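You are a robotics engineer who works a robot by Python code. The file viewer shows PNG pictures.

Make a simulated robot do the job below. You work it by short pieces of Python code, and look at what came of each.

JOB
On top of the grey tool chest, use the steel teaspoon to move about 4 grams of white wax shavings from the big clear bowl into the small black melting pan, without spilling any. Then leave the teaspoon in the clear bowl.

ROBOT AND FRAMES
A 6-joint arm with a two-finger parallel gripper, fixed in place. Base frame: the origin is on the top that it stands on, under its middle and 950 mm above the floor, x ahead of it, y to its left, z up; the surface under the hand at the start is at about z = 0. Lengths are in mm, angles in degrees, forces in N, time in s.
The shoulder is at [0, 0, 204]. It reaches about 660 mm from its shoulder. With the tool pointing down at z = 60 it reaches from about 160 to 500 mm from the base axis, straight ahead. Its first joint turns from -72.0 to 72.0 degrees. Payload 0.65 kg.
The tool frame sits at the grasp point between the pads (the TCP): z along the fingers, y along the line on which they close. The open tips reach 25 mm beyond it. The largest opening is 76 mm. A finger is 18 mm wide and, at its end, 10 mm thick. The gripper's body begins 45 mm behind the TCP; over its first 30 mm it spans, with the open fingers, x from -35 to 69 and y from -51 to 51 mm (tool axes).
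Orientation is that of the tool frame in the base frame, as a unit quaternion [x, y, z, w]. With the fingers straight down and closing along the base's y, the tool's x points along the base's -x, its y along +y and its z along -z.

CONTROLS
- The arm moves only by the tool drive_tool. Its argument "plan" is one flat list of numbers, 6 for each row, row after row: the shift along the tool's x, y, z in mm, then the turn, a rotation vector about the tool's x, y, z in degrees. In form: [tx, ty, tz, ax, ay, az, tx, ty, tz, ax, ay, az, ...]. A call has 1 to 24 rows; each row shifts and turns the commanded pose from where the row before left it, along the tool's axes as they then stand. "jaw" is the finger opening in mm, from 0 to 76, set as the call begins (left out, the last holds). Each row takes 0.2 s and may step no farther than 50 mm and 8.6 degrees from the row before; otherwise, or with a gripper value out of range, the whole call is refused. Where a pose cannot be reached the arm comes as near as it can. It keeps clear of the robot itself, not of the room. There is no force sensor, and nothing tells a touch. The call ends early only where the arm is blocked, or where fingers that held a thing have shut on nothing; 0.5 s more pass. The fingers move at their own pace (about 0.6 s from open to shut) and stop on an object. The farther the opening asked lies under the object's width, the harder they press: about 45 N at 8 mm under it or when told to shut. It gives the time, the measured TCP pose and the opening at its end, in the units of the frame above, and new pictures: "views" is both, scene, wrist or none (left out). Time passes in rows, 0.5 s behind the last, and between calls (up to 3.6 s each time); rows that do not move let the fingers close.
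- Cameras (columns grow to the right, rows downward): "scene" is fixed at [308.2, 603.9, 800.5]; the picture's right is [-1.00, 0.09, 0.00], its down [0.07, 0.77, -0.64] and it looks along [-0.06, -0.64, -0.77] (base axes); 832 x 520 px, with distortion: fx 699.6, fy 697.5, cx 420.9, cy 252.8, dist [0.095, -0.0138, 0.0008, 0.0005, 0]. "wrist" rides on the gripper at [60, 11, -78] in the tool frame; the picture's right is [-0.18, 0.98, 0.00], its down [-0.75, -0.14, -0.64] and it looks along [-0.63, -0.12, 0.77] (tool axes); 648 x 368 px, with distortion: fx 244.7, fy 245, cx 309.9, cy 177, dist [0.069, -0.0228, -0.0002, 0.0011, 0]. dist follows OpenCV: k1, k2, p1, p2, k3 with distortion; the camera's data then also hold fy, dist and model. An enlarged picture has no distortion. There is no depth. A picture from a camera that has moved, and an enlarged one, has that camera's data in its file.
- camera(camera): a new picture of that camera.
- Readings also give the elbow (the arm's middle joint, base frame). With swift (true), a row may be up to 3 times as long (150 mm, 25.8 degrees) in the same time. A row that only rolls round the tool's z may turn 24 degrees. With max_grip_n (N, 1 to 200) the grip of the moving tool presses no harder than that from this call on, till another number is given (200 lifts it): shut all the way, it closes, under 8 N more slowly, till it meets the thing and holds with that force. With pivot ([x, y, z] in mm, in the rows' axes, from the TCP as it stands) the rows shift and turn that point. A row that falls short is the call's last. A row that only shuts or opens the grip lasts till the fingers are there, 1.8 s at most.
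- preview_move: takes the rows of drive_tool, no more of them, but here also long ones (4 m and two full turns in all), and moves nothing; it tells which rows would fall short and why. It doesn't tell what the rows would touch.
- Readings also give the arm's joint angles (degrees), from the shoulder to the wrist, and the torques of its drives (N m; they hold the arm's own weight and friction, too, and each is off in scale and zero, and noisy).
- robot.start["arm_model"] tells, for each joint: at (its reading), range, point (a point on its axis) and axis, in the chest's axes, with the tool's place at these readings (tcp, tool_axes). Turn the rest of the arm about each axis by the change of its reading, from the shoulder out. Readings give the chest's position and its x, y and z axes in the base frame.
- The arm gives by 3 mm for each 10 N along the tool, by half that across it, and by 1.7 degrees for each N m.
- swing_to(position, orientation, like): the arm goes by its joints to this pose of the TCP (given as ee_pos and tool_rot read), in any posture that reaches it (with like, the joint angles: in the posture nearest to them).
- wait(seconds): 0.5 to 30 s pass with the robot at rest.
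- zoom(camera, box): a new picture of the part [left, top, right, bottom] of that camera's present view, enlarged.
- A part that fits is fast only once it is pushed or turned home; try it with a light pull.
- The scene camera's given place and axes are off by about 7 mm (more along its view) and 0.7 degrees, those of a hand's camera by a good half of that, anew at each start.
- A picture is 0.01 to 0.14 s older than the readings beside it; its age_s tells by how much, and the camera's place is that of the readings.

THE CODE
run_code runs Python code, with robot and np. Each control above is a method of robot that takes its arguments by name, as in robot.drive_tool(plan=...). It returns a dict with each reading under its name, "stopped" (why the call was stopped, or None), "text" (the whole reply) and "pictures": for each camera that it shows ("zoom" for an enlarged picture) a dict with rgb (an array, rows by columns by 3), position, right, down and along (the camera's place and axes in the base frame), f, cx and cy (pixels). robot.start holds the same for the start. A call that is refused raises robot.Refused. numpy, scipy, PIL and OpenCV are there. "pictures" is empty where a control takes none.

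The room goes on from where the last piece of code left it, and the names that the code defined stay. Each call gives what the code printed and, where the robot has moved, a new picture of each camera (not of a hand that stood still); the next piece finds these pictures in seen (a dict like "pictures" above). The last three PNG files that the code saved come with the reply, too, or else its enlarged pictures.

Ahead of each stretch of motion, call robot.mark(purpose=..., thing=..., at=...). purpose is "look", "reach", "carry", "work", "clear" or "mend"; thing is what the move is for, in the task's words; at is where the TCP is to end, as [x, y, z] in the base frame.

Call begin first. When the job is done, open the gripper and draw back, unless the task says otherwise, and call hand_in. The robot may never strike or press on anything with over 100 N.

Request:
begin()

```text
The code runs in /workdir/runs/start0.
clock: 0.0
ee_pos: [229.3, 58.1, 278.4]
tool_rot: [0.0, 1.0, 0.0, -0.001]
opening: 76.0
joint angles: [-14.3, -16.5, 0.0, 75.7, 0.0, 90.0, 14.3]
joint torques: [-0.31, -2.82, 0.01, -3.95, -0.04, 0.02, -0.02]
elbow: [-57.7, -13.4, 395.3]
chest position: [0.1, -0.3, 202.9]
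chest axes: [[1.0, 0.0, 0.0], [0.0, 1.0, 0.0], [0.0, 0.0, 1.0]]
at 0 s; pictures: scene, wrist
```

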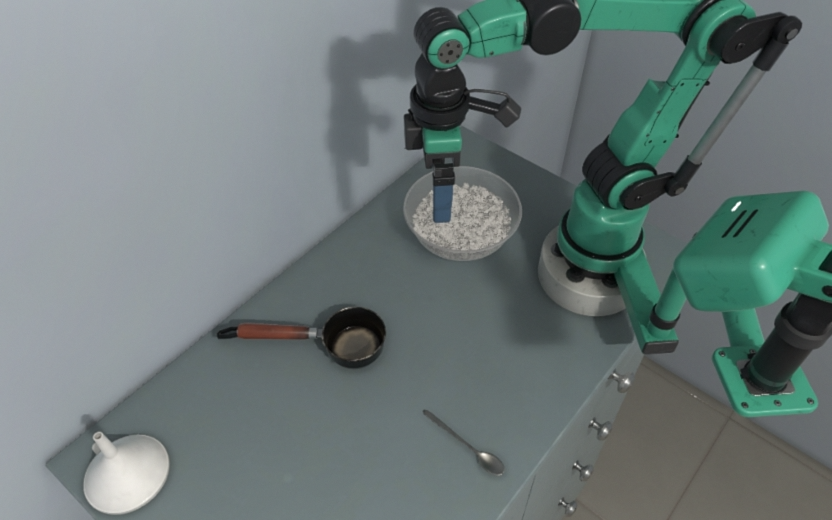

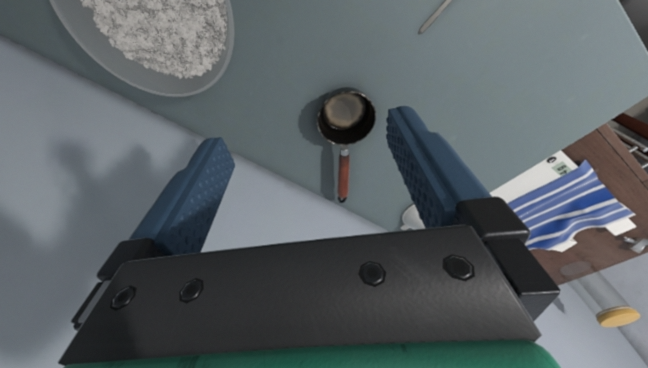

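```python
import json
print({k:v for k,v in robot.start.items() if k not in ('pictures',)})
for k,p in robot.start['pictures'].items():
    print(k,{a:b for a,b in p.items() if a!='rgb'})
z1=robot.zoom(camera='scene',box=[390,150,540,275])
z2=robot.zoom(camera='scene',box=[400,390,530,490])
z3=robot.zoom(camera='scene',box=[205,280,405,390])
for z in (z1,z2,z3):
    print({a:(b if a!='rgb' else b.shape) for a,b in z['pictures']['zoom'].items()})
```

```text
{'stopped': None, 'text': 'clock: 0.0\nee_pos: [229.3, 58.1, 278.4]\ntool_rot: [0.0, 1.0, 0.0, -0.001]\nopening: 76.0\njoint angles: [-14.3, -16.5, 0.0, 75.7, 0.0, 90.0, 14.3]\njoint torques: [-0.31, -2.82, 0.01, -3.95, -0.04, 0.02, -0.02]\nelbow: [-57.7, -13.4, 395.3]\nchest position: [0.1, -0.3, 202.9]\nchest axes: [[1.0, 0.0, 0.0], [0.0, 1.0, 0.0], [0.0, 0.0, 1.0]]', 'clock': 0.0, 'ee_pos': [229.3, 58.1, 278.4], 'tool_rot': [0.0, 1.0, 0.0, -0.001], 'opening': 76.0, 'joint angles': [-14.3, -16.5, 0.0, 75.7, 0.0, 90.0, 14.3], 'joint torques': [-0.31, -2.82, 0.01, -3.95, -0.04, 0.02, -0.02], 'elbow': [-57.7, -13.4, 395.3], 'chest position': [0.1, -0.3, 202.9], 'chest axes': [[1.0, 0.0, 0.0], [0.0, 1.0, 0.0], [0.0, 0.0, 1.0]], 'arm_model': {'at': [-14.34, -16.54, 0.0, 75.67, 0.02, 89.96, 14.34], 'range': [[-69.0, 69.0], [-52.0, 84.0], [0.0, 0.0], [28.0, 167.0], [-164.0, 164.0], [-115.0, 115.0], [-172.0, 172.0]], 'point': [[0.0, 0.0, -104.0], [0.0, 0.0, 0.0], [-16.5, -4.2, 57.5], [-55.2, -14.1, 191.7], [132.6, 33.9, 241.2], [229.5, 58.7, 241.2], [229.5, 58.7, 182.2]], 'axis': [[0.0, 0.0, -1.0], [0.0, 0.0, 0.0], [0.0, 0.0, 0.0], [0.0, 0.0, 0.0], [0.9688, 0.2477, 0.0], [-0.2477, 0.9688, 0.0003], [0.0006, 0.0005, -1.0]], 'slides': [False, False, False, False, False, False, False], 'tcp': [229.6, 58.7, 75.2], 'tool_axes':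 [[-1.0, -0.0001, -0.0006], [-0.0001, 1.0, 0.0005], [0.0006, 0.0005, -1.0]]}}
scene {'position': array([308.2, 603.9, 800.5]), 'right': array([-0.9956,  0.0942,  0.    ]), 'down': array([ 0.0725,  0.7663, -0.6383]), 'along': array([-0.0601, -0.6355, -0.7698]), 'f': 699.6, 'cx': 420.9, 'cy': 252.8, 'fy': 697.5, 'dist': array([ 0.095 , -0.0138,  0.0008,  0.0005,  0.    ]), 'model': 'radial', 'age_s': 0.095}
wrist {'position': array([170. ,  70.5, 355.1]), 'right': array([1.842e-01, 9.829e-01, 9.000e-04]), 'down': array([ 0.7534, -0.1419,  0.642 ]), 'along': array([ 0.6311, -0.1175, -0.7667]), 'f': 244.7, 'cx': 309.9, 'cy': 177.0, 'fy': 245.0, 'dist': array([ 0.069 , -0.0228, -0.0002,  0.0011,  0.    ]), 'model': 'radial', 'age_s': 0.093}
{'position': array([308.2, 603.9, 800.5]), 'right': array([-0.9956,  0.0942,  0.    ]), 'down': array([ 0.0725,  0.7663, -0.6383]), 'along': array([-0.0601, -0.6355, -0.7698]), 'f': 2898.2, 'cx': 233.9, 'cy': 426.2, 'age_s': 0.095, 'rgb': (518, 832, 3)}
{'position': array([308.2, 603.9, 800.5]), 'right': array([-0.9956,  0.0942,  0.    ]), 'down': array([ 0.0725,  0.7663, -0.6383]), 'along': array([-0.0601, -0.6355, -0.7698]), 'f': 3682.3, 'cx': 185.5, 'cy': -719.9, 'age_s': 0.095, 'rgb': (518, 832, 3)}
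{'position': array([308.2, 603.9, 800.5]), 'right': array([-0.9956,  0.0942,  0.    ]), 'down': array([ 0.0725,  0.7663, -0.6383]), 'along': array([-0.0601, -0.6355, -0.7698]), 'f': 2936.7, 'cx': 898.5, 'cy': -85.2, 'age_s': 0.095, 'rgb': (518, 832, 3)}
at 0 s; pictures: 002_zoom.png, 003_zoom.png, 004_zoom.png
```

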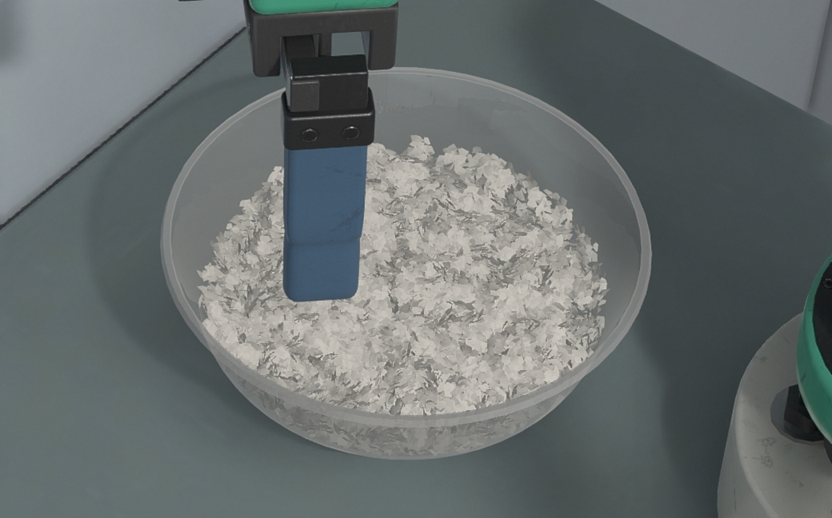

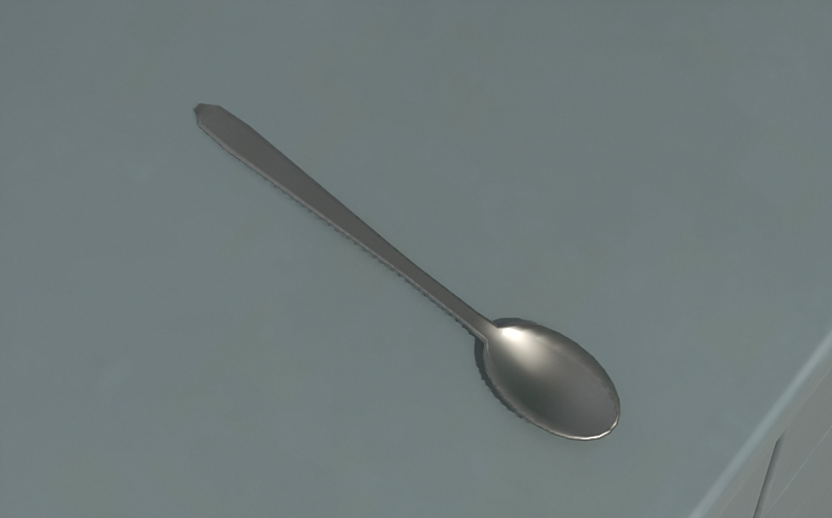

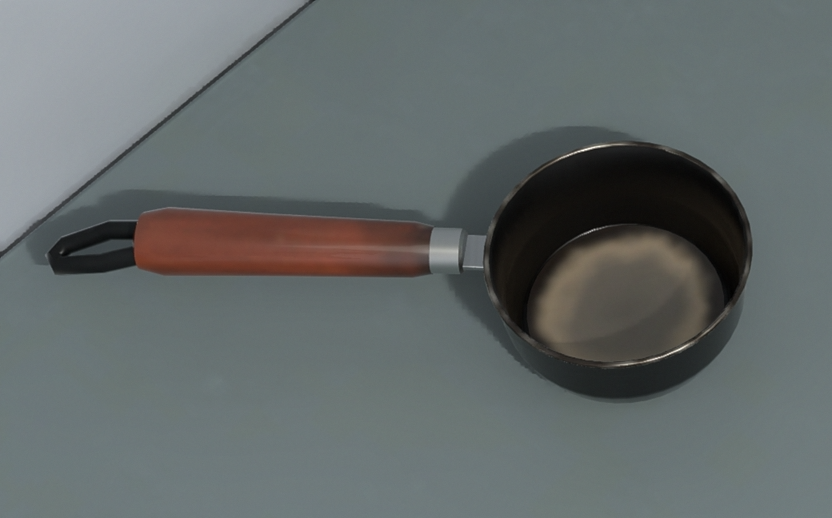

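```python
import cv2
from PIL import Image
from scipy.spatial.transform import Rotation as Rot
from scipy.optimize import least_squares
np.set_printoptions(precision=2,suppress=True,linewidth=160)
def ray(p,u,v):
    if 'dist' in p and p['dist'] is not None:
        K=np.array([[p['f'],0,p['cx']],[0,p.get('fy',p['f']),p['cy']],[0,0,1]])
        x,y=cv2.undistortPoints(np.array([[[u,v]]],float),K,np.array(p['dist'],float))[0,0]
    else:
        x,y=(u-p['cx'])/p['f'],(v-p['cy'])/p['f']
    d=np.array(p['along'])+x*np.array(p['right'])+y*np.array(p['down'])
    return np.array(p['position'],float),d/np.linalg.norm(d)
def onz(p,u,v,z=0):
    o,d=ray(p,u,v); return o+d*(z-o[2])/d[2]
def proj(p,P):
    P=np.atleast_2d(P)-np.array(p['position'])
    c=np.stack([P@p['right'],P@p['down'],P@p['along']],1)
    x,y=c[:,0]/c[:,2],c[:,1]/c[:,2]
    if 'dist' in p and p['dist'] is not None:
        k1,k2,p1,p2,k3=p['dist']; r2=x*x+y*y
        rad=1+k1*r2+k2*r2**2+k3*r2**3
        x,y=x*rad+2*p1*x*y+p2*(r2+2*x*x), y*rad+p1*(r2+2*y*y)+2*p2*x*y
    return np.stack([p['cx']+p['f']*x,p['cy']+p.get('fy',p['f'])*y],1)
def tri(obs):
    A=np.zeros((3,3));b=np.zeros(3);rs=[]
    for p,u,v in obs:
        o,d=ray(p,u,v);M=np.eye(3)-np.outer(d,d);A+=M;b+=M@o;rs.append((o,M))
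    X=np.linalg.solve(A,b)
    return X,[float(np.linalg.norm(M@(X-o))) for o,M in rs]
def zm(cam,box): return robot.zoom(camera=cam,box=[int(b) for b in box])['pictures']['zoom']
Zb,Zs,Zp=[z['pictures']['zoom'] for z in (z1,z2,z3)]
S0=robot.start['pictures']['scene'];W0=robot.start['pictures']['wrist']
for n,uv in dict(end=(196,106),neck=(490,333),tip=(610,431),l=(510,405),r=(590,355)).items():
    print(n,onz(Zs,*uv,0),onz(Zs,*uv,8))
Wp=zm('wrist',[290,75,400,215])
Wb=zm('wrist',[40,0,250,110])
Ws=zm('wrist',[390,0,490,60])
```

```text
end [267.27 197.62   0.  ] [267.68 201.68   8.  ]
neck [205.9  260.44   0.  ] [206.92 263.87   8.  ]
tip [182.49 285.84   0.  ] [183.75 289.01   8.  ]
l [203.91 277.74   0.  ] [204.96 281.     8.  ]
r [184.04 267.78   0.  ] [185.28 271.14   8.  ]
at 0 s; pictures: 005_zoom.png, 006_zoom.png, 007_zoom.png
```

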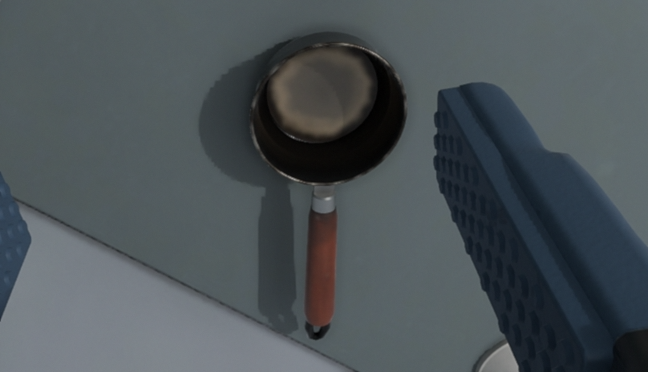

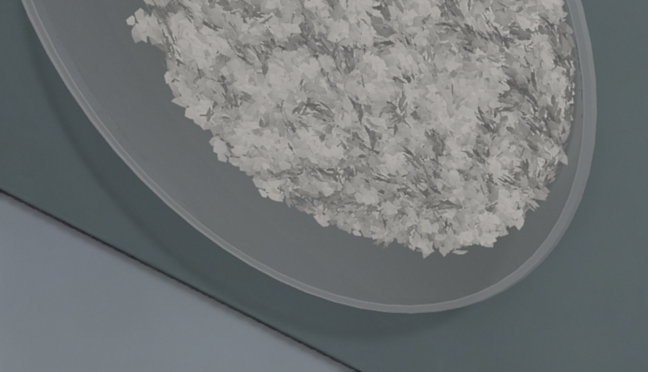

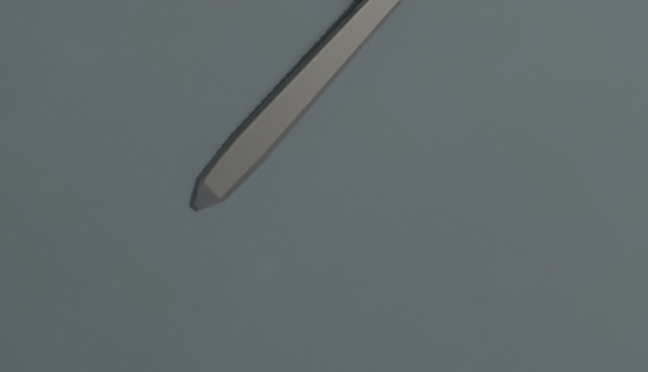

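```python
print('spoon end',tri([(Zs,195,107),(Ws,194,210)]))
print(onz(Ws,194,210,0),onz(Ws,385,0,4))
print('pan handle end',tri([(Zp,49,258),(Wp,316,339)]))
def fitc(obs,x0):
    def res(x):
        r=[]
        for p,pts in obs:
            for u,v in pts:
                P=onz(p,u,v,x[2]); r.append(np.hypot(P[0]-x[0],P[1]-x[1])-x[3])
        return r
    s=least_squares(res,x0); return s.x,np.round(s.fun,1)
pan_s=[(485,255),(500,204),(550,160),(620,143),(690,157),(735,196),(751,248),(737,297),(690,345),(610,366),(550,352),(503,311)]
pan_w=[(251,115),(262,80),(290,53),(335,42),(375,53),(400,80),(406,108),(395,145),(365,172),(323,184),(285,176),(258,148)]
print('pan rim',fitc([(Zp,pan_s),(Wp,pan_w)],[350,100,40,40]))
pb_s=[(528,300),(545,262),(580,235),(630,224),(680,236),(712,265),(724,298)]
pb_w=[(267,98),(280,66),(325,46),(365,58),(377,88),(360,125),(318,143),(280,128)]
print('pan bottom',fitc([(Zp,pb_s),(Wp,pb_w)],[350,100,4,30]))
bowl_s=[(161,245),(175,183),(215,130),(270,94),(400,67),(480,77),(560,110),(620,163),(651,245),(632,325),(570,388),(490,420),(410,428),(320,414),(240,376),(185,315)]
bowl_w=[(22,0),(50,68),(100,140),(180,222),(270,280),(350,308),(420,313),(500,293),(560,240),(590,170),(597,100),(581,0)]
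print('bowl rim',fitc([(Zb,bowl_s),(Wb,bowl_w)],[180,-100,70,85]))
wax_s=[(199,285),(215,240),(250,200),(420,143),(490,155),(550,195),(595,245),(606,300)]
wax_w=[(135,25),(175,95),(225,160),(270,198),(340,230),(430,252),(500,235),(550,185)]
print('wax',fitc([(Zb,wax_s),(Wb,wax_w)],[180,-100,40,70]))
for uv in [(47,464),(463,125),(640,350),(500,520),(585,190),(215,330)]:
    print(uv,onz(S0,*uv,0))
print('edge wrist',onz(W0,0,37,0),onz(W0,200,138,0),onz(W0,380,228,0))
```

```text
spoon end (array([264.72, 193.79,  -9.97]), [2.486631313303006, 2.486631313303098])
[259.8  191.13   0.  ] [229.54 221.76   4.  ]
pan handle end (array([529.23,  68.26,  12.18]), [0.5084031770471565, 0.508403177047192])
pan rim (array([346.69,  91.41,  23.71,  42.16]), array([ 0.9,  1.8,  1.3, -0.2, -0.9, -1.6, -1.9, -2.2, -1.6, -1. , -0.8, -0.5, -0.2,  1.2,  2.2,  1.8,  1.7,  1.5,  1.2,  0.9, -0.5, -1.1, -0.9, -1.1]))
pan bottom (array([347.65,  91.87,  -7.66,  31.69]), array([ 0.4,  0.9,  0.8,  0.4, -0.1, -0.4, -0.3,  0.4,  0.1, -1. ,  1.1,  0.8, -0.8, -1.4, -0.8]))
bowl rim (array([ 177.97, -108.11,   38.46,   89.8 ]), array([-0.8, -1.4, -1.4, -1.3, -1.4, -1.3, -1.4, -1.6, -2. , -1.3, -0.1,  0.2,  0.2,  0.3,  0.2, -1.3,  2.2,  3.7,  3. ,  2.4,  0.9, -0.4, -1.6, -1.1, -0.1,
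        0.9,  1.8,  2.9]))
wax (array([ 176.84, -110.58,    8.72,   75.15]), array([ 1.3, -0.7, -2.6,  0.3,  1.7, -1.5, -0.5, -1.3,  1.9,  0.6,  1.4,  0.8, -2.9, -1. ,  0.6,  2.1]))
(47, 464) [707.21 219.39   0.  ]
(463, 125) [ 145.16 -339.51    0.  ]
(640, 350) [-26.29 136.5    0.  ]
(500, 520) [194.48 337.82   0.  ]
(585, 190) [ -27.34 -162.37   -0.  ]
(215, 330) [535.36  51.99   0.  ]
edge wrist [ 169.31 -320.15    0.  ] [ 346.37 -146.8     0.  ] [639.9  144.57   0.  ]
at 0 s; pictures: none, as the robot has not moved
```

```python
Za=zm('scene',[440,175,520,240])
Zs2=zm('scene',[415,400,515,480])
Wf=zm('wrist',[130,80,520,280])
print(Za['f'],Zs2['f'],Wf['f'])
```

```text
5567.4 4603.0 420.2
at 0 s; pictures: 008_zoom.png, 009_zoom.png, 010_zoom.png
```

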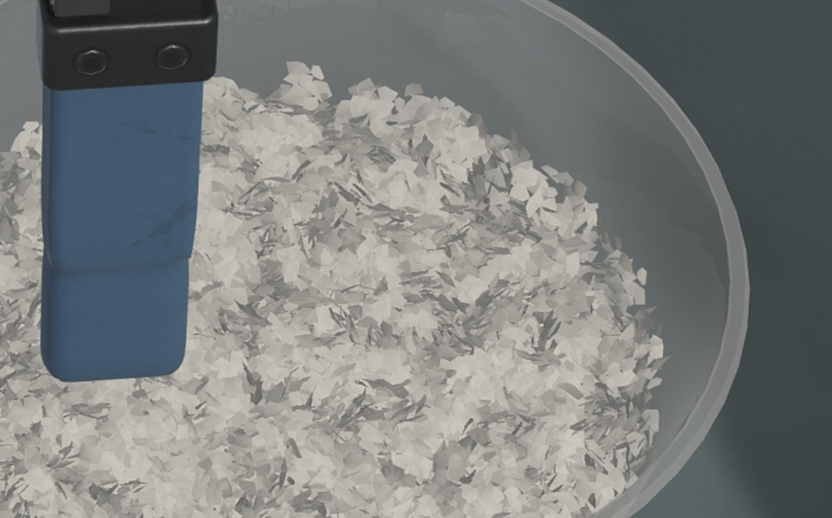

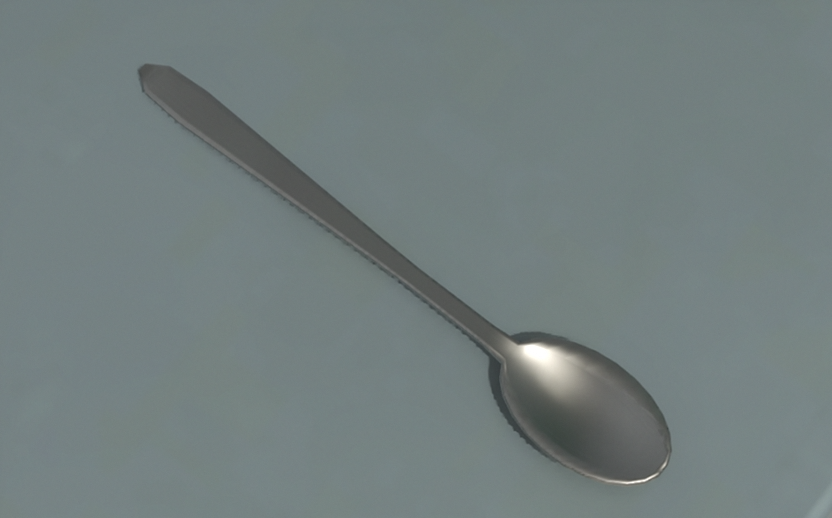

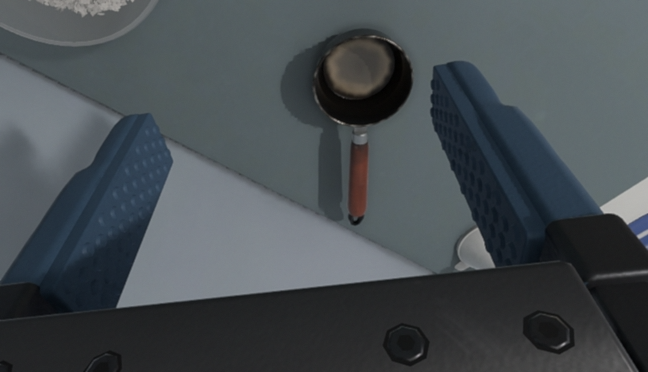

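```python
def pose(r): return np.array(r['ee_pos'],float),Rot.from_quat(r['tool_rot']).as_matrix()
def draw(p,lines,name,scale=1,cols=None):
    im=np.ascontiguousarray(p['rgb']).copy()
    if scale!=1: im=cv2.resize(im,None,fx=scale,fy=scale,interpolation=cv2.INTER_CUBIC)
    for i,L in enumerate(lines):
        uv=(proj(p,np.array(L,float))+0.5)*scale-0.5
        c=(cols[i] if cols else [(255,0,0),(255,255,0),(0,255,255),(255,0,255),(0,255,0)][i%5])
        if len(uv)==1: cv2.circle(im,tuple(np.round(uv[0]).astype(int)),2,c,-1)
        else: cv2.polylines(im,[np.round(uv*16).astype(np.int32)],False,c,1,cv2.LINE_AA,4)
    Image.fromarray(im).save(name)
def fingers(P,R,op):
    out=[]
    for s in (1,-1):
        a,b=s*op/2,s*(op/2+10)
        out.append([P+R@np.array(q) for q in [(9,a,-20),(9,a,25),(-9,a,25),(-9,a,-20),(-9,a,25),(-9,b,25),(-9,b,5),(-9,b,25),(9,b,25),(9,b,5),(9,b,25),(9,a,25)]])
    return out
def circ(c,r,n=73):
    t=np.linspace(0,2*np.pi,n); return np.stack([c[0]+r*np.cos(t),c[1]+r*np.sin(t),0*t+c[2]],1)
P0,R0=pose(robot.start)
Zbase=zm('scene',[510,210,670,330])
draw(Wf,fingers(P0,R0,76),'a.png',2)
draw(Za,fingers(P0,R0,76),'b.png')
draw(Zbase,[circ((0,0,0),75),circ((0,0,40),75)],'c.png')
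```

```text
at 0 s; pictures: a.png, b.png, c.png
```

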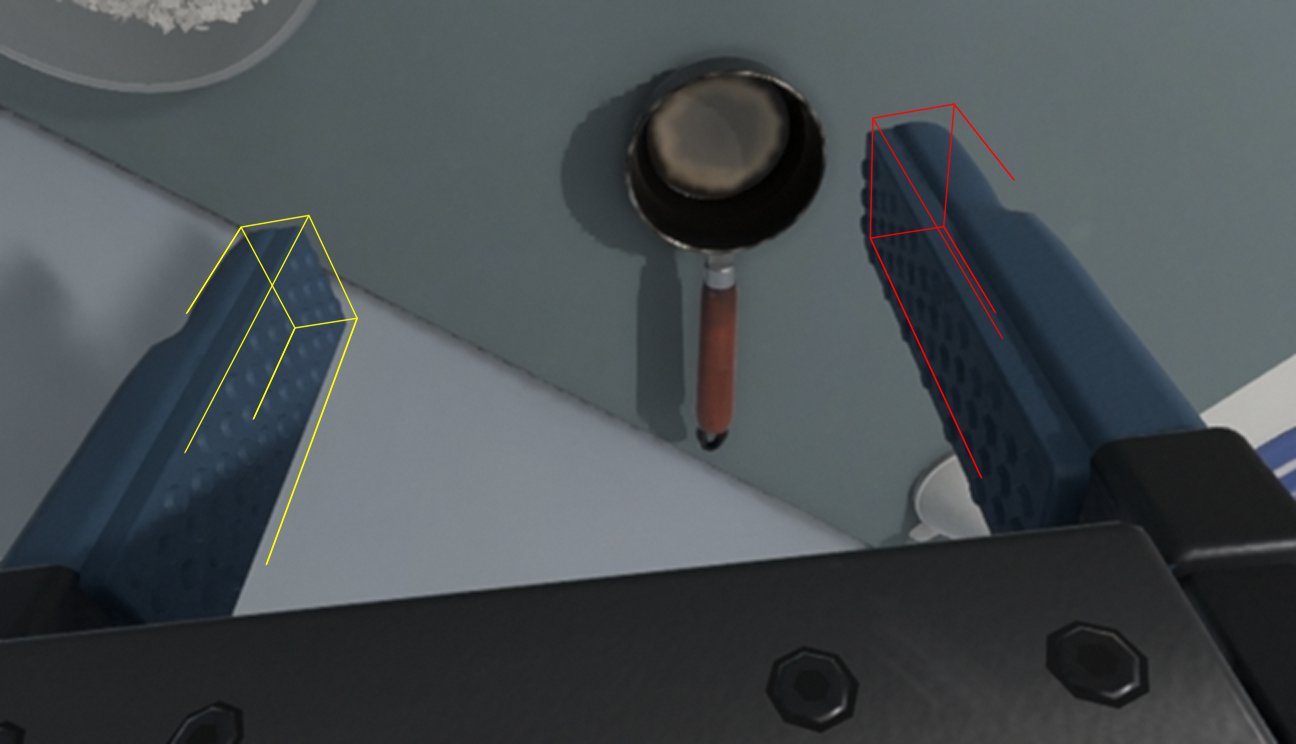

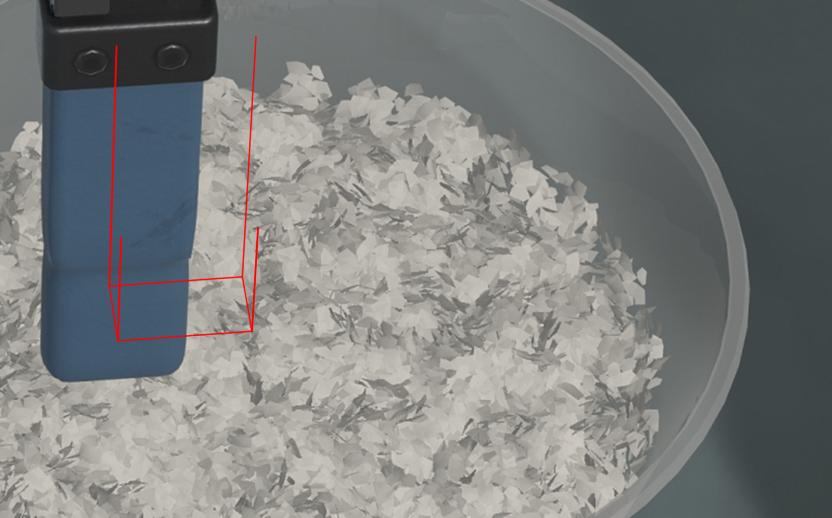

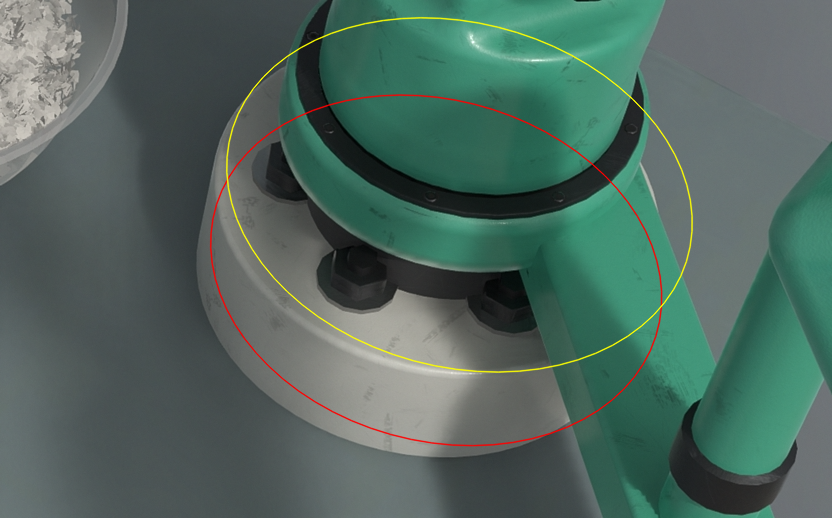

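```python
def corr(p,c):
    # c: shift (mm) and turn (deg) in the camera's own axes
    q=dict(p);A=np.stack([p['right'],p['down'],p['along']],1)
    q['position']=np.array(p['position'])+A@c[:3]
    B=A@Rot.from_rotvec(np.radians(c[3:6])).as_matrix()
    q['right'],q['down'],q['along']=B.T
    return q
def iss(p): return abs(p['position'][2]-800.5)<0.2
def dline(p,uv,A,B):
    a,b=proj(p,[A,B]);n=np.array([b[1]-a[1],a[0]-b[0]]);n/=np.linalg.norm(n);return (np.array(uv)-a)@n
def cres(p,pts,c):
    return [np.hypot(*(onz(p,u,v,c[2])[:2]-c[:2]))-c[3] for u,v in pts]
base_b=[(197,275),(212,330),(260,390),(330,433),(400,453),(470,457),(530,444),(568,427)]
def base_res(x):
    cs,cw=x[:6],x[6:12]
    C=lambda p:corr(p,cs if iss(p) else cw)
    r=list(cs/np.array([4,4,7,.5,.5,.5]))+list(cw/np.array([2.3,2.3,4,.3,.3,.3]))
    T=lambda q:P0+R0@np.array(q,float)
    a=C(Za)
    r+=list((proj(a,T((0,47,24.5)))[0]-(114,378))/6)
    w=C(Wf)
    for uv,A,B in [((235/2,612/2),(-9,-38,-20),(-9,-38,25)),((340/2,335/2),(-9,-38,-20),(-9,-38,25)),((322/2,262/2),(9,-38,25),(-9,-38,25)),
                   ((988/2,528/2),(-9,38,-20),(-9,38,25)),((875/2,272/2),(-9,38,-20),(-9,38,25)),((866/2,190/2),(9,38,25),(-9,38,25)),
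                   ((275/2,229/2),(8.3,-38,24.3),(8.3,-48,24.3)),((895/2,126/2),(8.3,38,24.3),(8.3,48,24.3))]:
        r.append(dline(w,uv,T(A),T(B))/2)
    pr,pb,br=x[12:16],np.r_[x[12:14],x[16:18]],x[18:22]
    for p,pts,c,s in [(Zp,pan_s,pr,.7),(Wp,pan_w,pr,.7),(Zp,pb_s,pb,1),(Wp,pb_w,pb,1),(Zb,bowl_s,br,.8),(Wb,bowl_w,br,.8),(Zbase,base_b,np.array([0,0,0,x[22]]),.8)]:
        r+=list(np.array(cres(C(p),pts,c))/s)
    r.append((x[16]-3)/2)
    E=x[23:26];H=x[26:29]
    r+=list((proj(C(Zs2),E)[0]-(141,68))/3)+list((proj(C(Ws),E)[0]-(194,210))/3)+[(E[2]-2)/1.5]
    r+=list((proj(C(Zp),H)[0]-(49,258))/4)+list((proj(C(Wp),H)[0]-(316,339))/3)
    return r
x0=np.r_[np.zeros(12),347,91,30,42,2,31,178,-108,45,89,75,262,195,2,529,68,20]
s=least_squares(base_res,x0);X=s.x
print(X[:12]);print('pan',X[12:18],'bowl',X[18:22],'base',X[22],'end',X[23:26],X[26:29]);print(s.cost,np.round(s.fun,1))
C=lambda p:corr(p,X[:6] if iss(p) else X[6:12])
for n,uv,z in [('end',(141,68),2),('g',(235,145),4),('neck',(510,352),7),('tip',(660,474),8)]: print(n,onz(C(Zs2),*uv,z))
print('wax',fitc([(C(Zb),wax_s),(C(Wb),wax_w)],[180,-100,40,70]))
```

```text
[ 7.99 -6.03  4.3  -0.02  0.04 -0.19  1.4  -0.17  0.34  0.26 -0.12 -0.  ]
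pan [337.84  92.13  35.14  40.98   5.8   30.23] bowl [172.65 -95.16  59.01  86.55] base 71.77793331145789 end [257.84 191.59   1.15] [516.94  68.97  20.85]
25.461373760121727 [ 2.  -1.5  0.6 -0.   0.1 -0.4  0.6 -0.1  0.1  0.9 -0.4 -0.   1.4 -1.3  0.4  0.7  0.6  0.5  0.1  0.9 -0.3 -0.5  0.3  1.4  0.9 -0.2 -0.1 -0.2 -0.1 -0.3  0.1
 -0.1 -0.6 -1.1 -0.5  0.7  1.2  0.2  0.   0.2  0.2  0.5 -0.6 -0.7 -0.2 -0.9  0.6  0.2 -0.3 -0.7 -0.5  0.1  1.1  0.6 -0.6 -2.2  0.3  0.8  0.2  0.2  0.3 -0.2
 -0.7 -0.4 -0.   0.4  0.5  0.4 -0.1 -1.1 -0.7  0.3  0.4  0.4  0.5  0.5 -1.  -1.9  0.6  0.7  1.3  0.8 -0.  -1.  -0.5  0.   0.2  0.3  0.1 -0.1  0.4  0.1 -0.5
 -0.8 -0.2  0.1  1.   1.4 -0.7 -0.5  0.4 -0.6 -0.6 -0.1 -0.1  0.1 -0.2]
end [257.52 192.34   2.  ]
g [241.56 210.68   4.  ]
neck [196.5  257.01   7.  ]
tip [173.36 282.42   8.  ]
wax (array([171.94, -93.61,  35.65,  71.99]), array([ 2. , -0.1, -2.1,  0.5,  2. , -1.1,  0. , -0.7, -0.1, -0.4,  1.1,  0.9, -2.2, -0.5,  0.3,  0.4]))
at 0 s; pictures: none, as the robot has not moved
```

```python
from scipy.spatial.transform import Slerp
def Rm(psi,th,roll=0):
    a,t=np.radians([psi,th])
    x=np.array([np.cos(a)*np.cos(t),np.sin(a)*np.cos(t),-np.sin(t)]);z=np.array([-np.cos(a)*np.sin(t),-np.sin(a)*np.sin(t),-np.cos(t)])
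    return np.stack([x,np.cross(z,x),z],1)@Rot.from_rotvec([np.radians(roll),0,0]).as_matrix()
cmd=[P0.copy(),R0.copy()]
def rows(poses,start=None):
    P,R=start or cmd;out=[]
    for Q,S in poses:
        out+=list(R.T@(np.array(Q)-P))+list(np.degrees(Rot.from_matrix(R.T@S).as_rotvec()));P,R=np.array(Q,float),S
    return [float(v) for v in out]
def line(Q,S,n,start=None,ease=True):
    P,R=start or cmd;sl=Slerp([0,1],Rot.from_matrix([R,S]));o=[]
    for i in range(1,n+1):
        t=i/n;t=t*t*(3-2*t) if ease else t
        o.append((P+(np.array(Q)-P)*t,sl(t).as_matrix()))
    return o
def go(poses,**k):
    global last
    r=robot.drive_tool(plan=rows(poses),**k);last=r
    cmd[0],cmd[1]=np.array(poses[-1][0],float),poses[-1][1]
    P,R=pose(r)
    print('t',r['clock'],'stopped',r['stopped'],'P',P,'err',P-cmd[0],np.degrees(Rot.from_matrix(cmd[1].T@R).as_rotvec()),'open',r['opening'],'q',r['joint angles'],'tau',r['joint torques'])
    if r['stopped']: print(r['text'])
    return r
u=np.array([np.cos(np.radians(133.1)),np.sin(np.radians(133.1)),0])
G=np.array([257.7,192,0])+24*u
Rg=Rm(133.1,-3)
Ppre=G+np.array([0,0,32])-Rg@np.array([0,0,25])
ps=line(Ppre,Rg,10)
print(robot.preview_move(plan=rows(ps))['text'])
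robot.mark(purpose='reach',thing='steel teaspoon',at=[float(v) for v in Ppre-[0,0,31]])
r=go(ps,jaw=30)
P1,R1=pose(r)
W1=zm('wrist',[230,0,450,200])
uv=proj(C(S0),G+[0,0,15])[0]
Z1=zm('scene',[uv[0]-50,uv[1]-45,uv[0]+85,uv[1]+60])
```

```text
every row is in reach
t 2.5 stopped None P [242.9 209.5  59.5] err [0.7  0.93 2.53] [ 0.05 -0.28  0.13] open 30.1 q [-39.5, 28.5, 0.0, 141.0, 2.8, 90.2, 86.4] tau [-0.57, -6.52, 0.02, -3.22, -0.07, -0.1, -0.02]
at 2 s; pictures: scene, wrist, 014_zoom.png, 015_zoom.png
```

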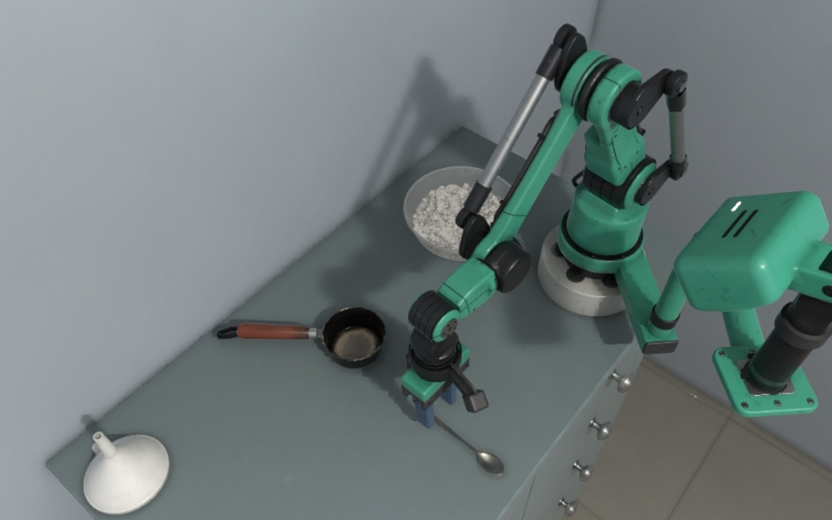

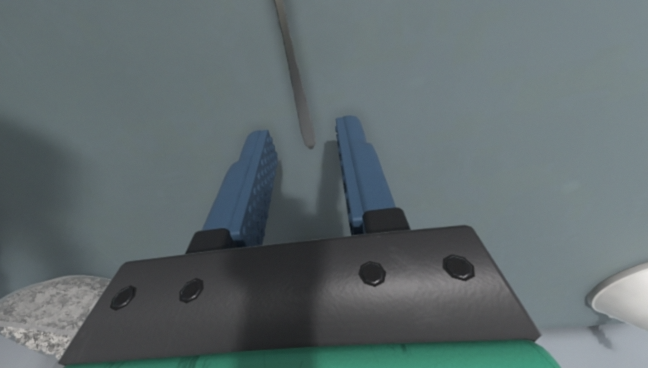

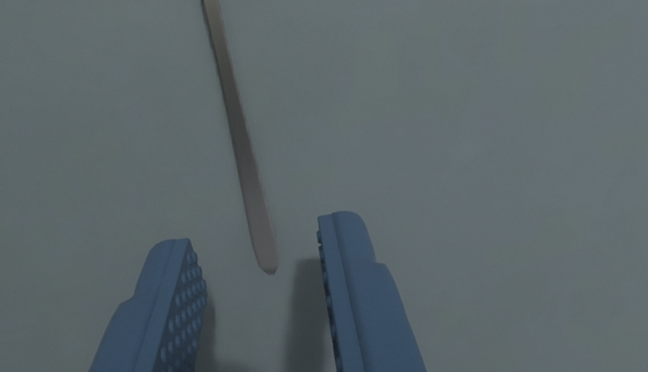

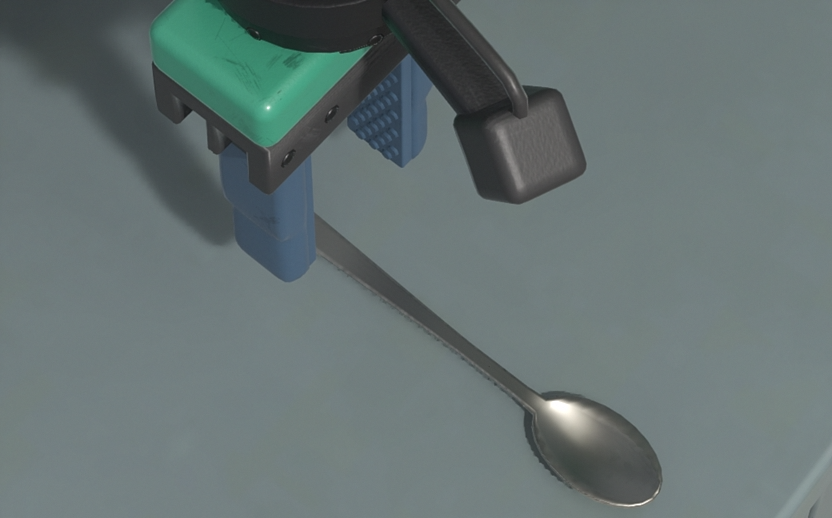

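```python
rr=robot.camera(camera='wrist');print(rr['text'])
print(W1['position'],seen['wrist']['position'],rr['pictures']['wrist']['position'],P1+R1@[60,11,-78], R0.T@(W0['position']-P0))
Acam=R0.T@np.stack([W0['right'],W0['down'],W0['along']],1);tcam=R0.T@(W0['position']-P0)
print(R1.T@(W1['position']-P1)); print(Acam, R1.T@np.stack([W1['right'],W1['down'],W1['along']],1))
W1b=zm('wrist',[240,70,380,180])
sp=[(257.7,192,1.5),(241.56,210.68,4),(196.5,257,7)]
draw(C(W1),fingers(P1,R1,30)+[sp],'a.png',2)
draw(C(Z1),fingers(P1,R1,30)+[sp],'b.png',2)
draw(C(W1b),[],'c.png',2)
```

```text
taken
[213.5 258.6 137.6] [213.5 258.6 137.6] [213.5 258.6 137.6] [212.68 258.2  140.25] [ 59.45  12.4  -76.58]
[ 59.61  11.88 -75.37]
[[-0.18 -0.75 -0.63]
 [ 0.98 -0.14 -0.12]
 [-0.   -0.64  0.77]] [[-0.18 -0.75 -0.63]
 [ 0.98 -0.14 -0.12]
 [ 0.   -0.64  0.77]]
at 2 s; pictures: a.png, b.png, c.png
```

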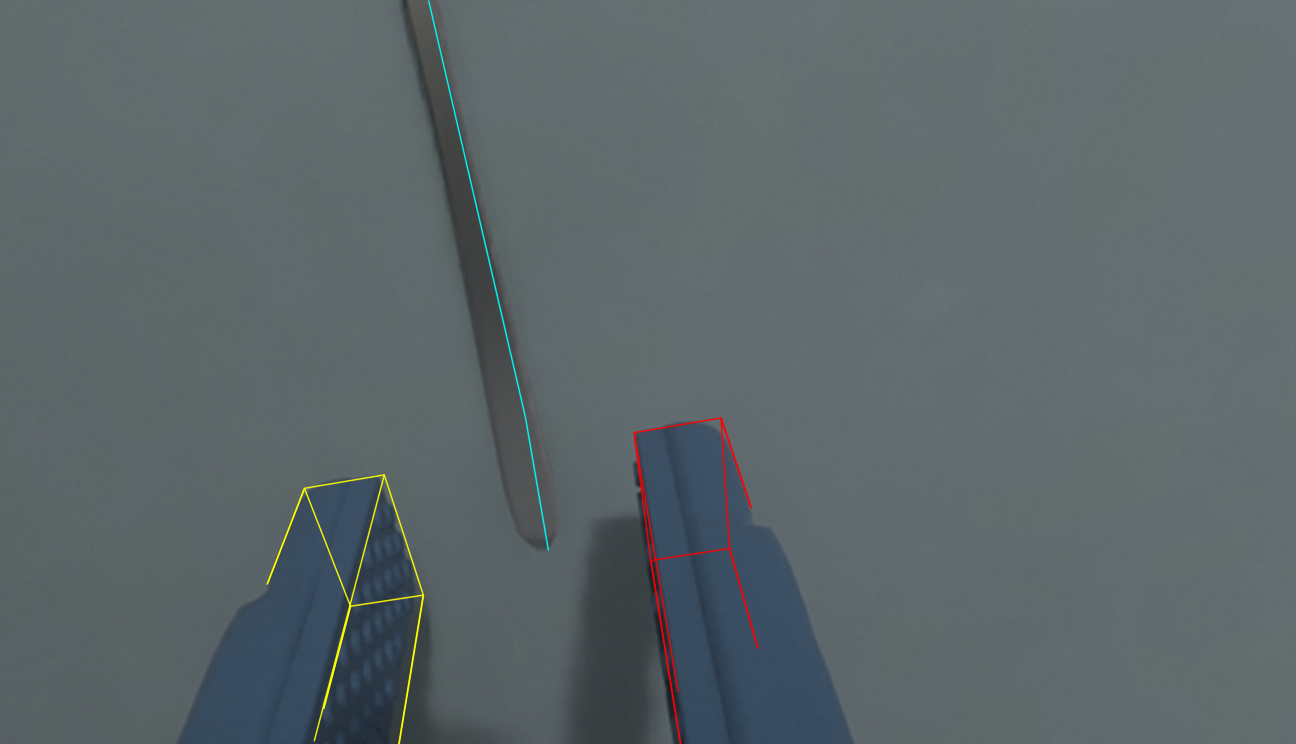

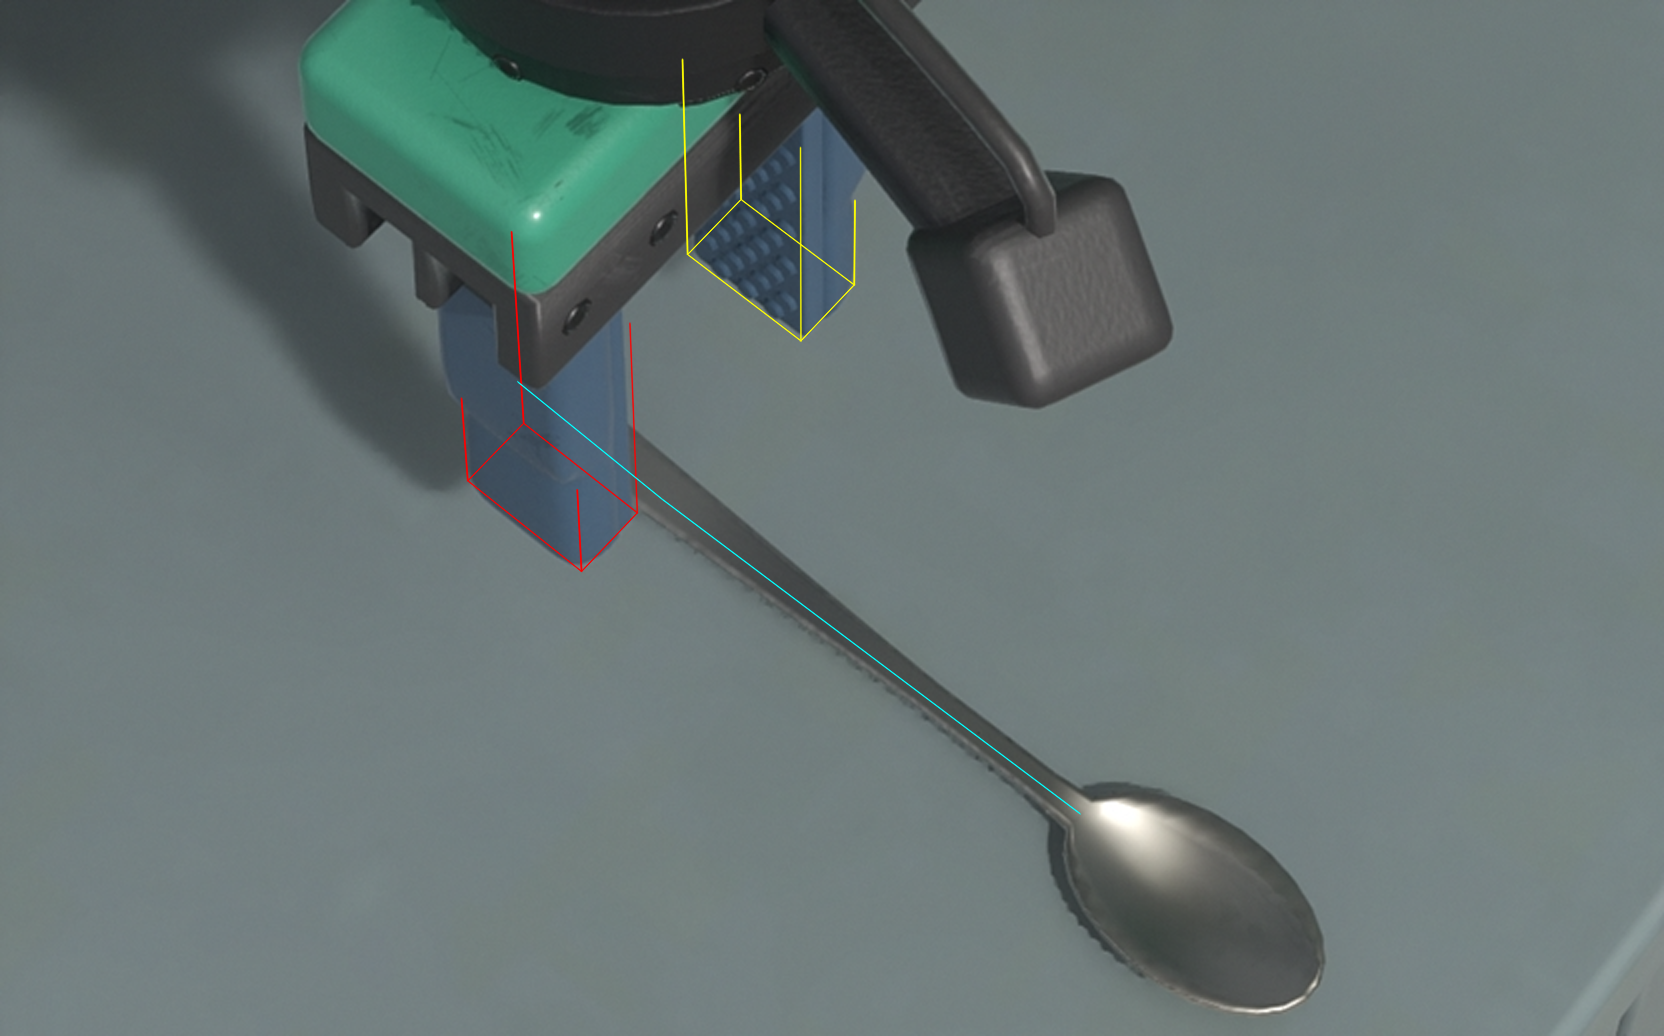

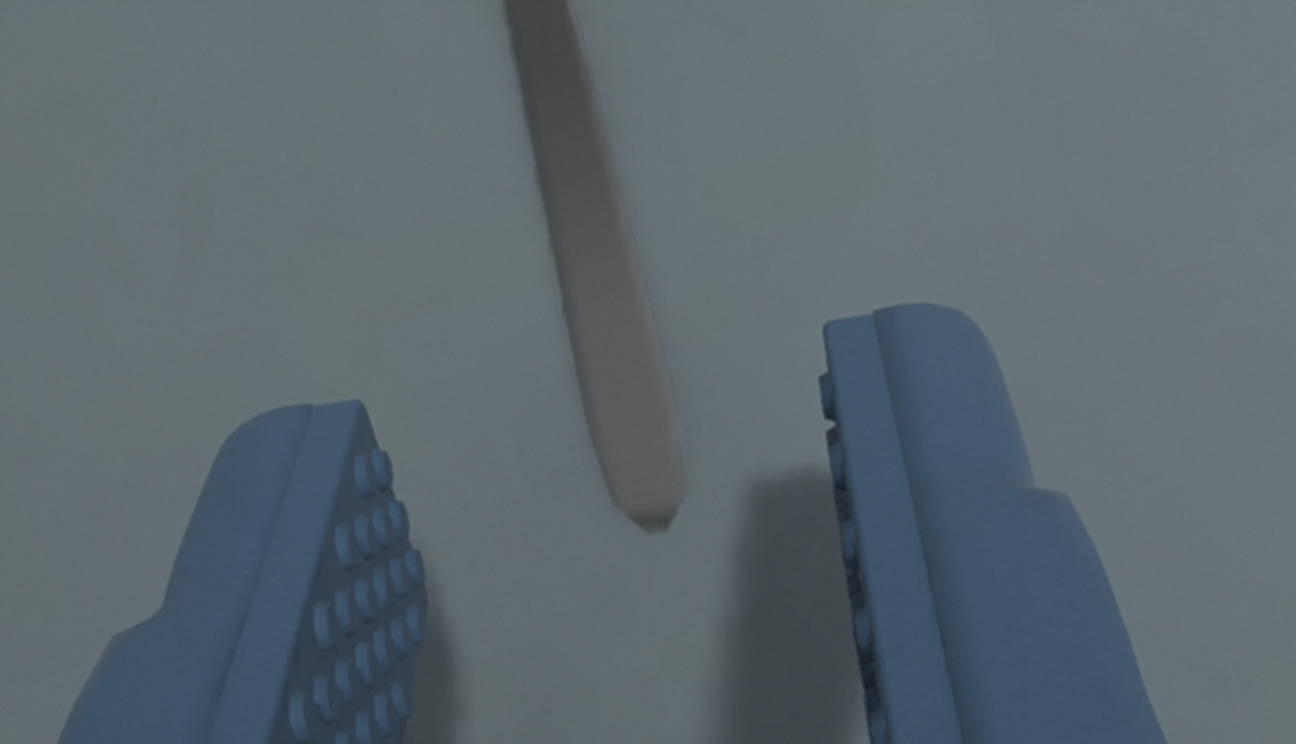

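```python
print(tri([(C(Zs2),141,68),(C(W1b),657/2,531/2),(C(Ws),194,210)]))
print(tri([(C(Zs2),141,68),(C(W1b),657/2,531/2)]))
# centreline of top face in wrist
for p,uv,z in [(W1b,(650/2,510/2),3),(W1b,(628/2,400/2),3.5),(W1b,(578/2,200/2),4),(W1b,(535/2,10/2),4.5),(W1,(452/2,170/2),5),(W1,(421/2,5/2),6)]:
    Q=onz(C(p),*uv,z); d=Q-np.array([257.7,192,0]); print(Q,'along',d@u,'side',np.cross(u,d)[2], 'tool',R1.T@(Q-P1))
for a,b in [((612,500),(686,492)),((585,410),(675,398)),((563,300),(648,290)),((540,180),(618,170)),((506,10),(574,3))]:
    A,B=onz(C(W1b),a[0]/2,a[1]/2,3),onz(C(W1b),b[0]/2,b[1]/2,3);print('s',((A+B)/2-[257.7,192,0])@u,'w',abs(np.cross(u,A-B)[2]))
for uv,z in [((153,70),3),((205,112),3.5),((275,168),4),((370,243),5),((480,330),6.5),((660,474),8)]:
    Q=onz(C(Zs2),*uv,z); d=Q-np.array([257.7,192,0]); print(Q,'along',d@u,'side',np.cross(u,d)[2])
rim=[(505,362),(505,385),(515,412),(540,442),(575,468),(610,482),(640,483),(662,470),(671,448),(665,418),(645,390),(615,364),(580,345),(545,335),(520,338)]
for uv in rim:
    Q=onz(C(Zs2),*uv,7.5); d=Q-np.array([257.7,192,0]); print(round(d@u,1),round(np.cross(u,d)[2],1),end=' | ')
```

```text
(array([257.59, 191.5 ,   0.88]), [0.27948123590550783, 0.4724941804308249, 0.583286033890983])
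(array([257.41, 191.08,  -0.03]), [0.20042909713313223, 0.20042909713306387])
[254.77 193.88   3.  ] along 3.3806328356531736 side 0.8543088421557481 tool [-22.18  -1.9   55.51]
[247.12 202.33   3.5 ] along 14.76880748046731 side 0.6697639576086312 tool [-10.78  -1.74  55.55]
[234.27 215.28   4.  ] along 33.013493230165274 side 1.20102239428026 tool [ 7.47 -2.32 55.92]
[224.02 226.1    4.5 ] along 47.912907327600145 side 1.2925324837372152 tool [22.38 -2.44 56.13]
[216.21 233.92   5.  ] along 58.958184089860964 side 1.65741276076902 tool [33.43 -2.83 56.15]
[204.78 247.13   6.  ] along 76.41285865453229 side 0.9663134980662136 tool [50.92 -2.18 55.98]
s 4.8261979869895555 w 6.770455719175928
s 14.123386820599922 w 7.979299628189679
s 24.33779294682564 w 7.204884275222054
s 34.65146878807664 w 6.34087787504229
s 47.74390535847655 w 5.18595635527454
[255.34 193.46   3.  ] along 2.6811930762776606 side 0.7243127529498067
[246.43 203.23   3.5 ] along 15.898702613895896 side 0.5529399627729532
[234.61 215.98   4.  ] along 33.28710664760605 side 0.4711968871372285
[218.91 232.89   5.  ] along 56.35674157720385 side 0.3843433796213773
[201.26 252.14   6.5 ] along 82.47692247126716 side 0.11865421761053341
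[173.36 282.42   8.  ] along 123.64937298176847 side -0.20433567507382122
89.9 -2.0 | 92.6 -5.4 | 97.1 -8.2 | 103.9 -9.6 | 111.6 -9.2 | 117.8 -7.1 | 121.9 -3.7 | 123.4 0.8 | 122.1 5.1 | 117.9 8.8 | 112.0 10.6 | 105.0 10.9 | 98.0 9.6 | 92.1 6.8 | 89.1 3.4 |
at 2 s; pictures: none, as the robot has not moved
```

```python
nn=np.cross([0,0,1],u)
G=np.array([257.7,192,0])+19*u+0.8*nn
Rg=Rm(133.0,-1)
Pg=G+np.array([0,0,-0.3])-Rg@np.array([0,0,25])
robot.mark(purpose='reach',thing='steel teaspoon',at=[float(v) for v in Pg])
r=go(line(Pg,Rg,5),jaw=20)
P2,R2=pose(r)
W2=zm('wrist',[240,70,380,180])
Z2=zm('scene',[400,385,500,465])
draw(C(W2),fingers(P2,R2,r['opening'])+[sp],'a.png',2)
draw(C(Z2),fingers(P2,R2,r['opening'])+[sp],'b.png',1)
print(W2['position']-R2@[59.5,12.1,-76])
```

```text
t 3.9 stopped None P [246.3 206.8  26.2] err [1.87 1.79 1.5 ] [-0.11  0.17 -0.08] open 20.1 q [-39.4, 36.7, 0.0, 149.5, 1.2, 90.0, 86.4] tau [-0.68, -6.25, 0.05, -2.58, -0.03, -0.01, 0.01]
[245.24 206.43  25.47]
at 4 s; pictures: scene, wrist, a.png, b.png
```

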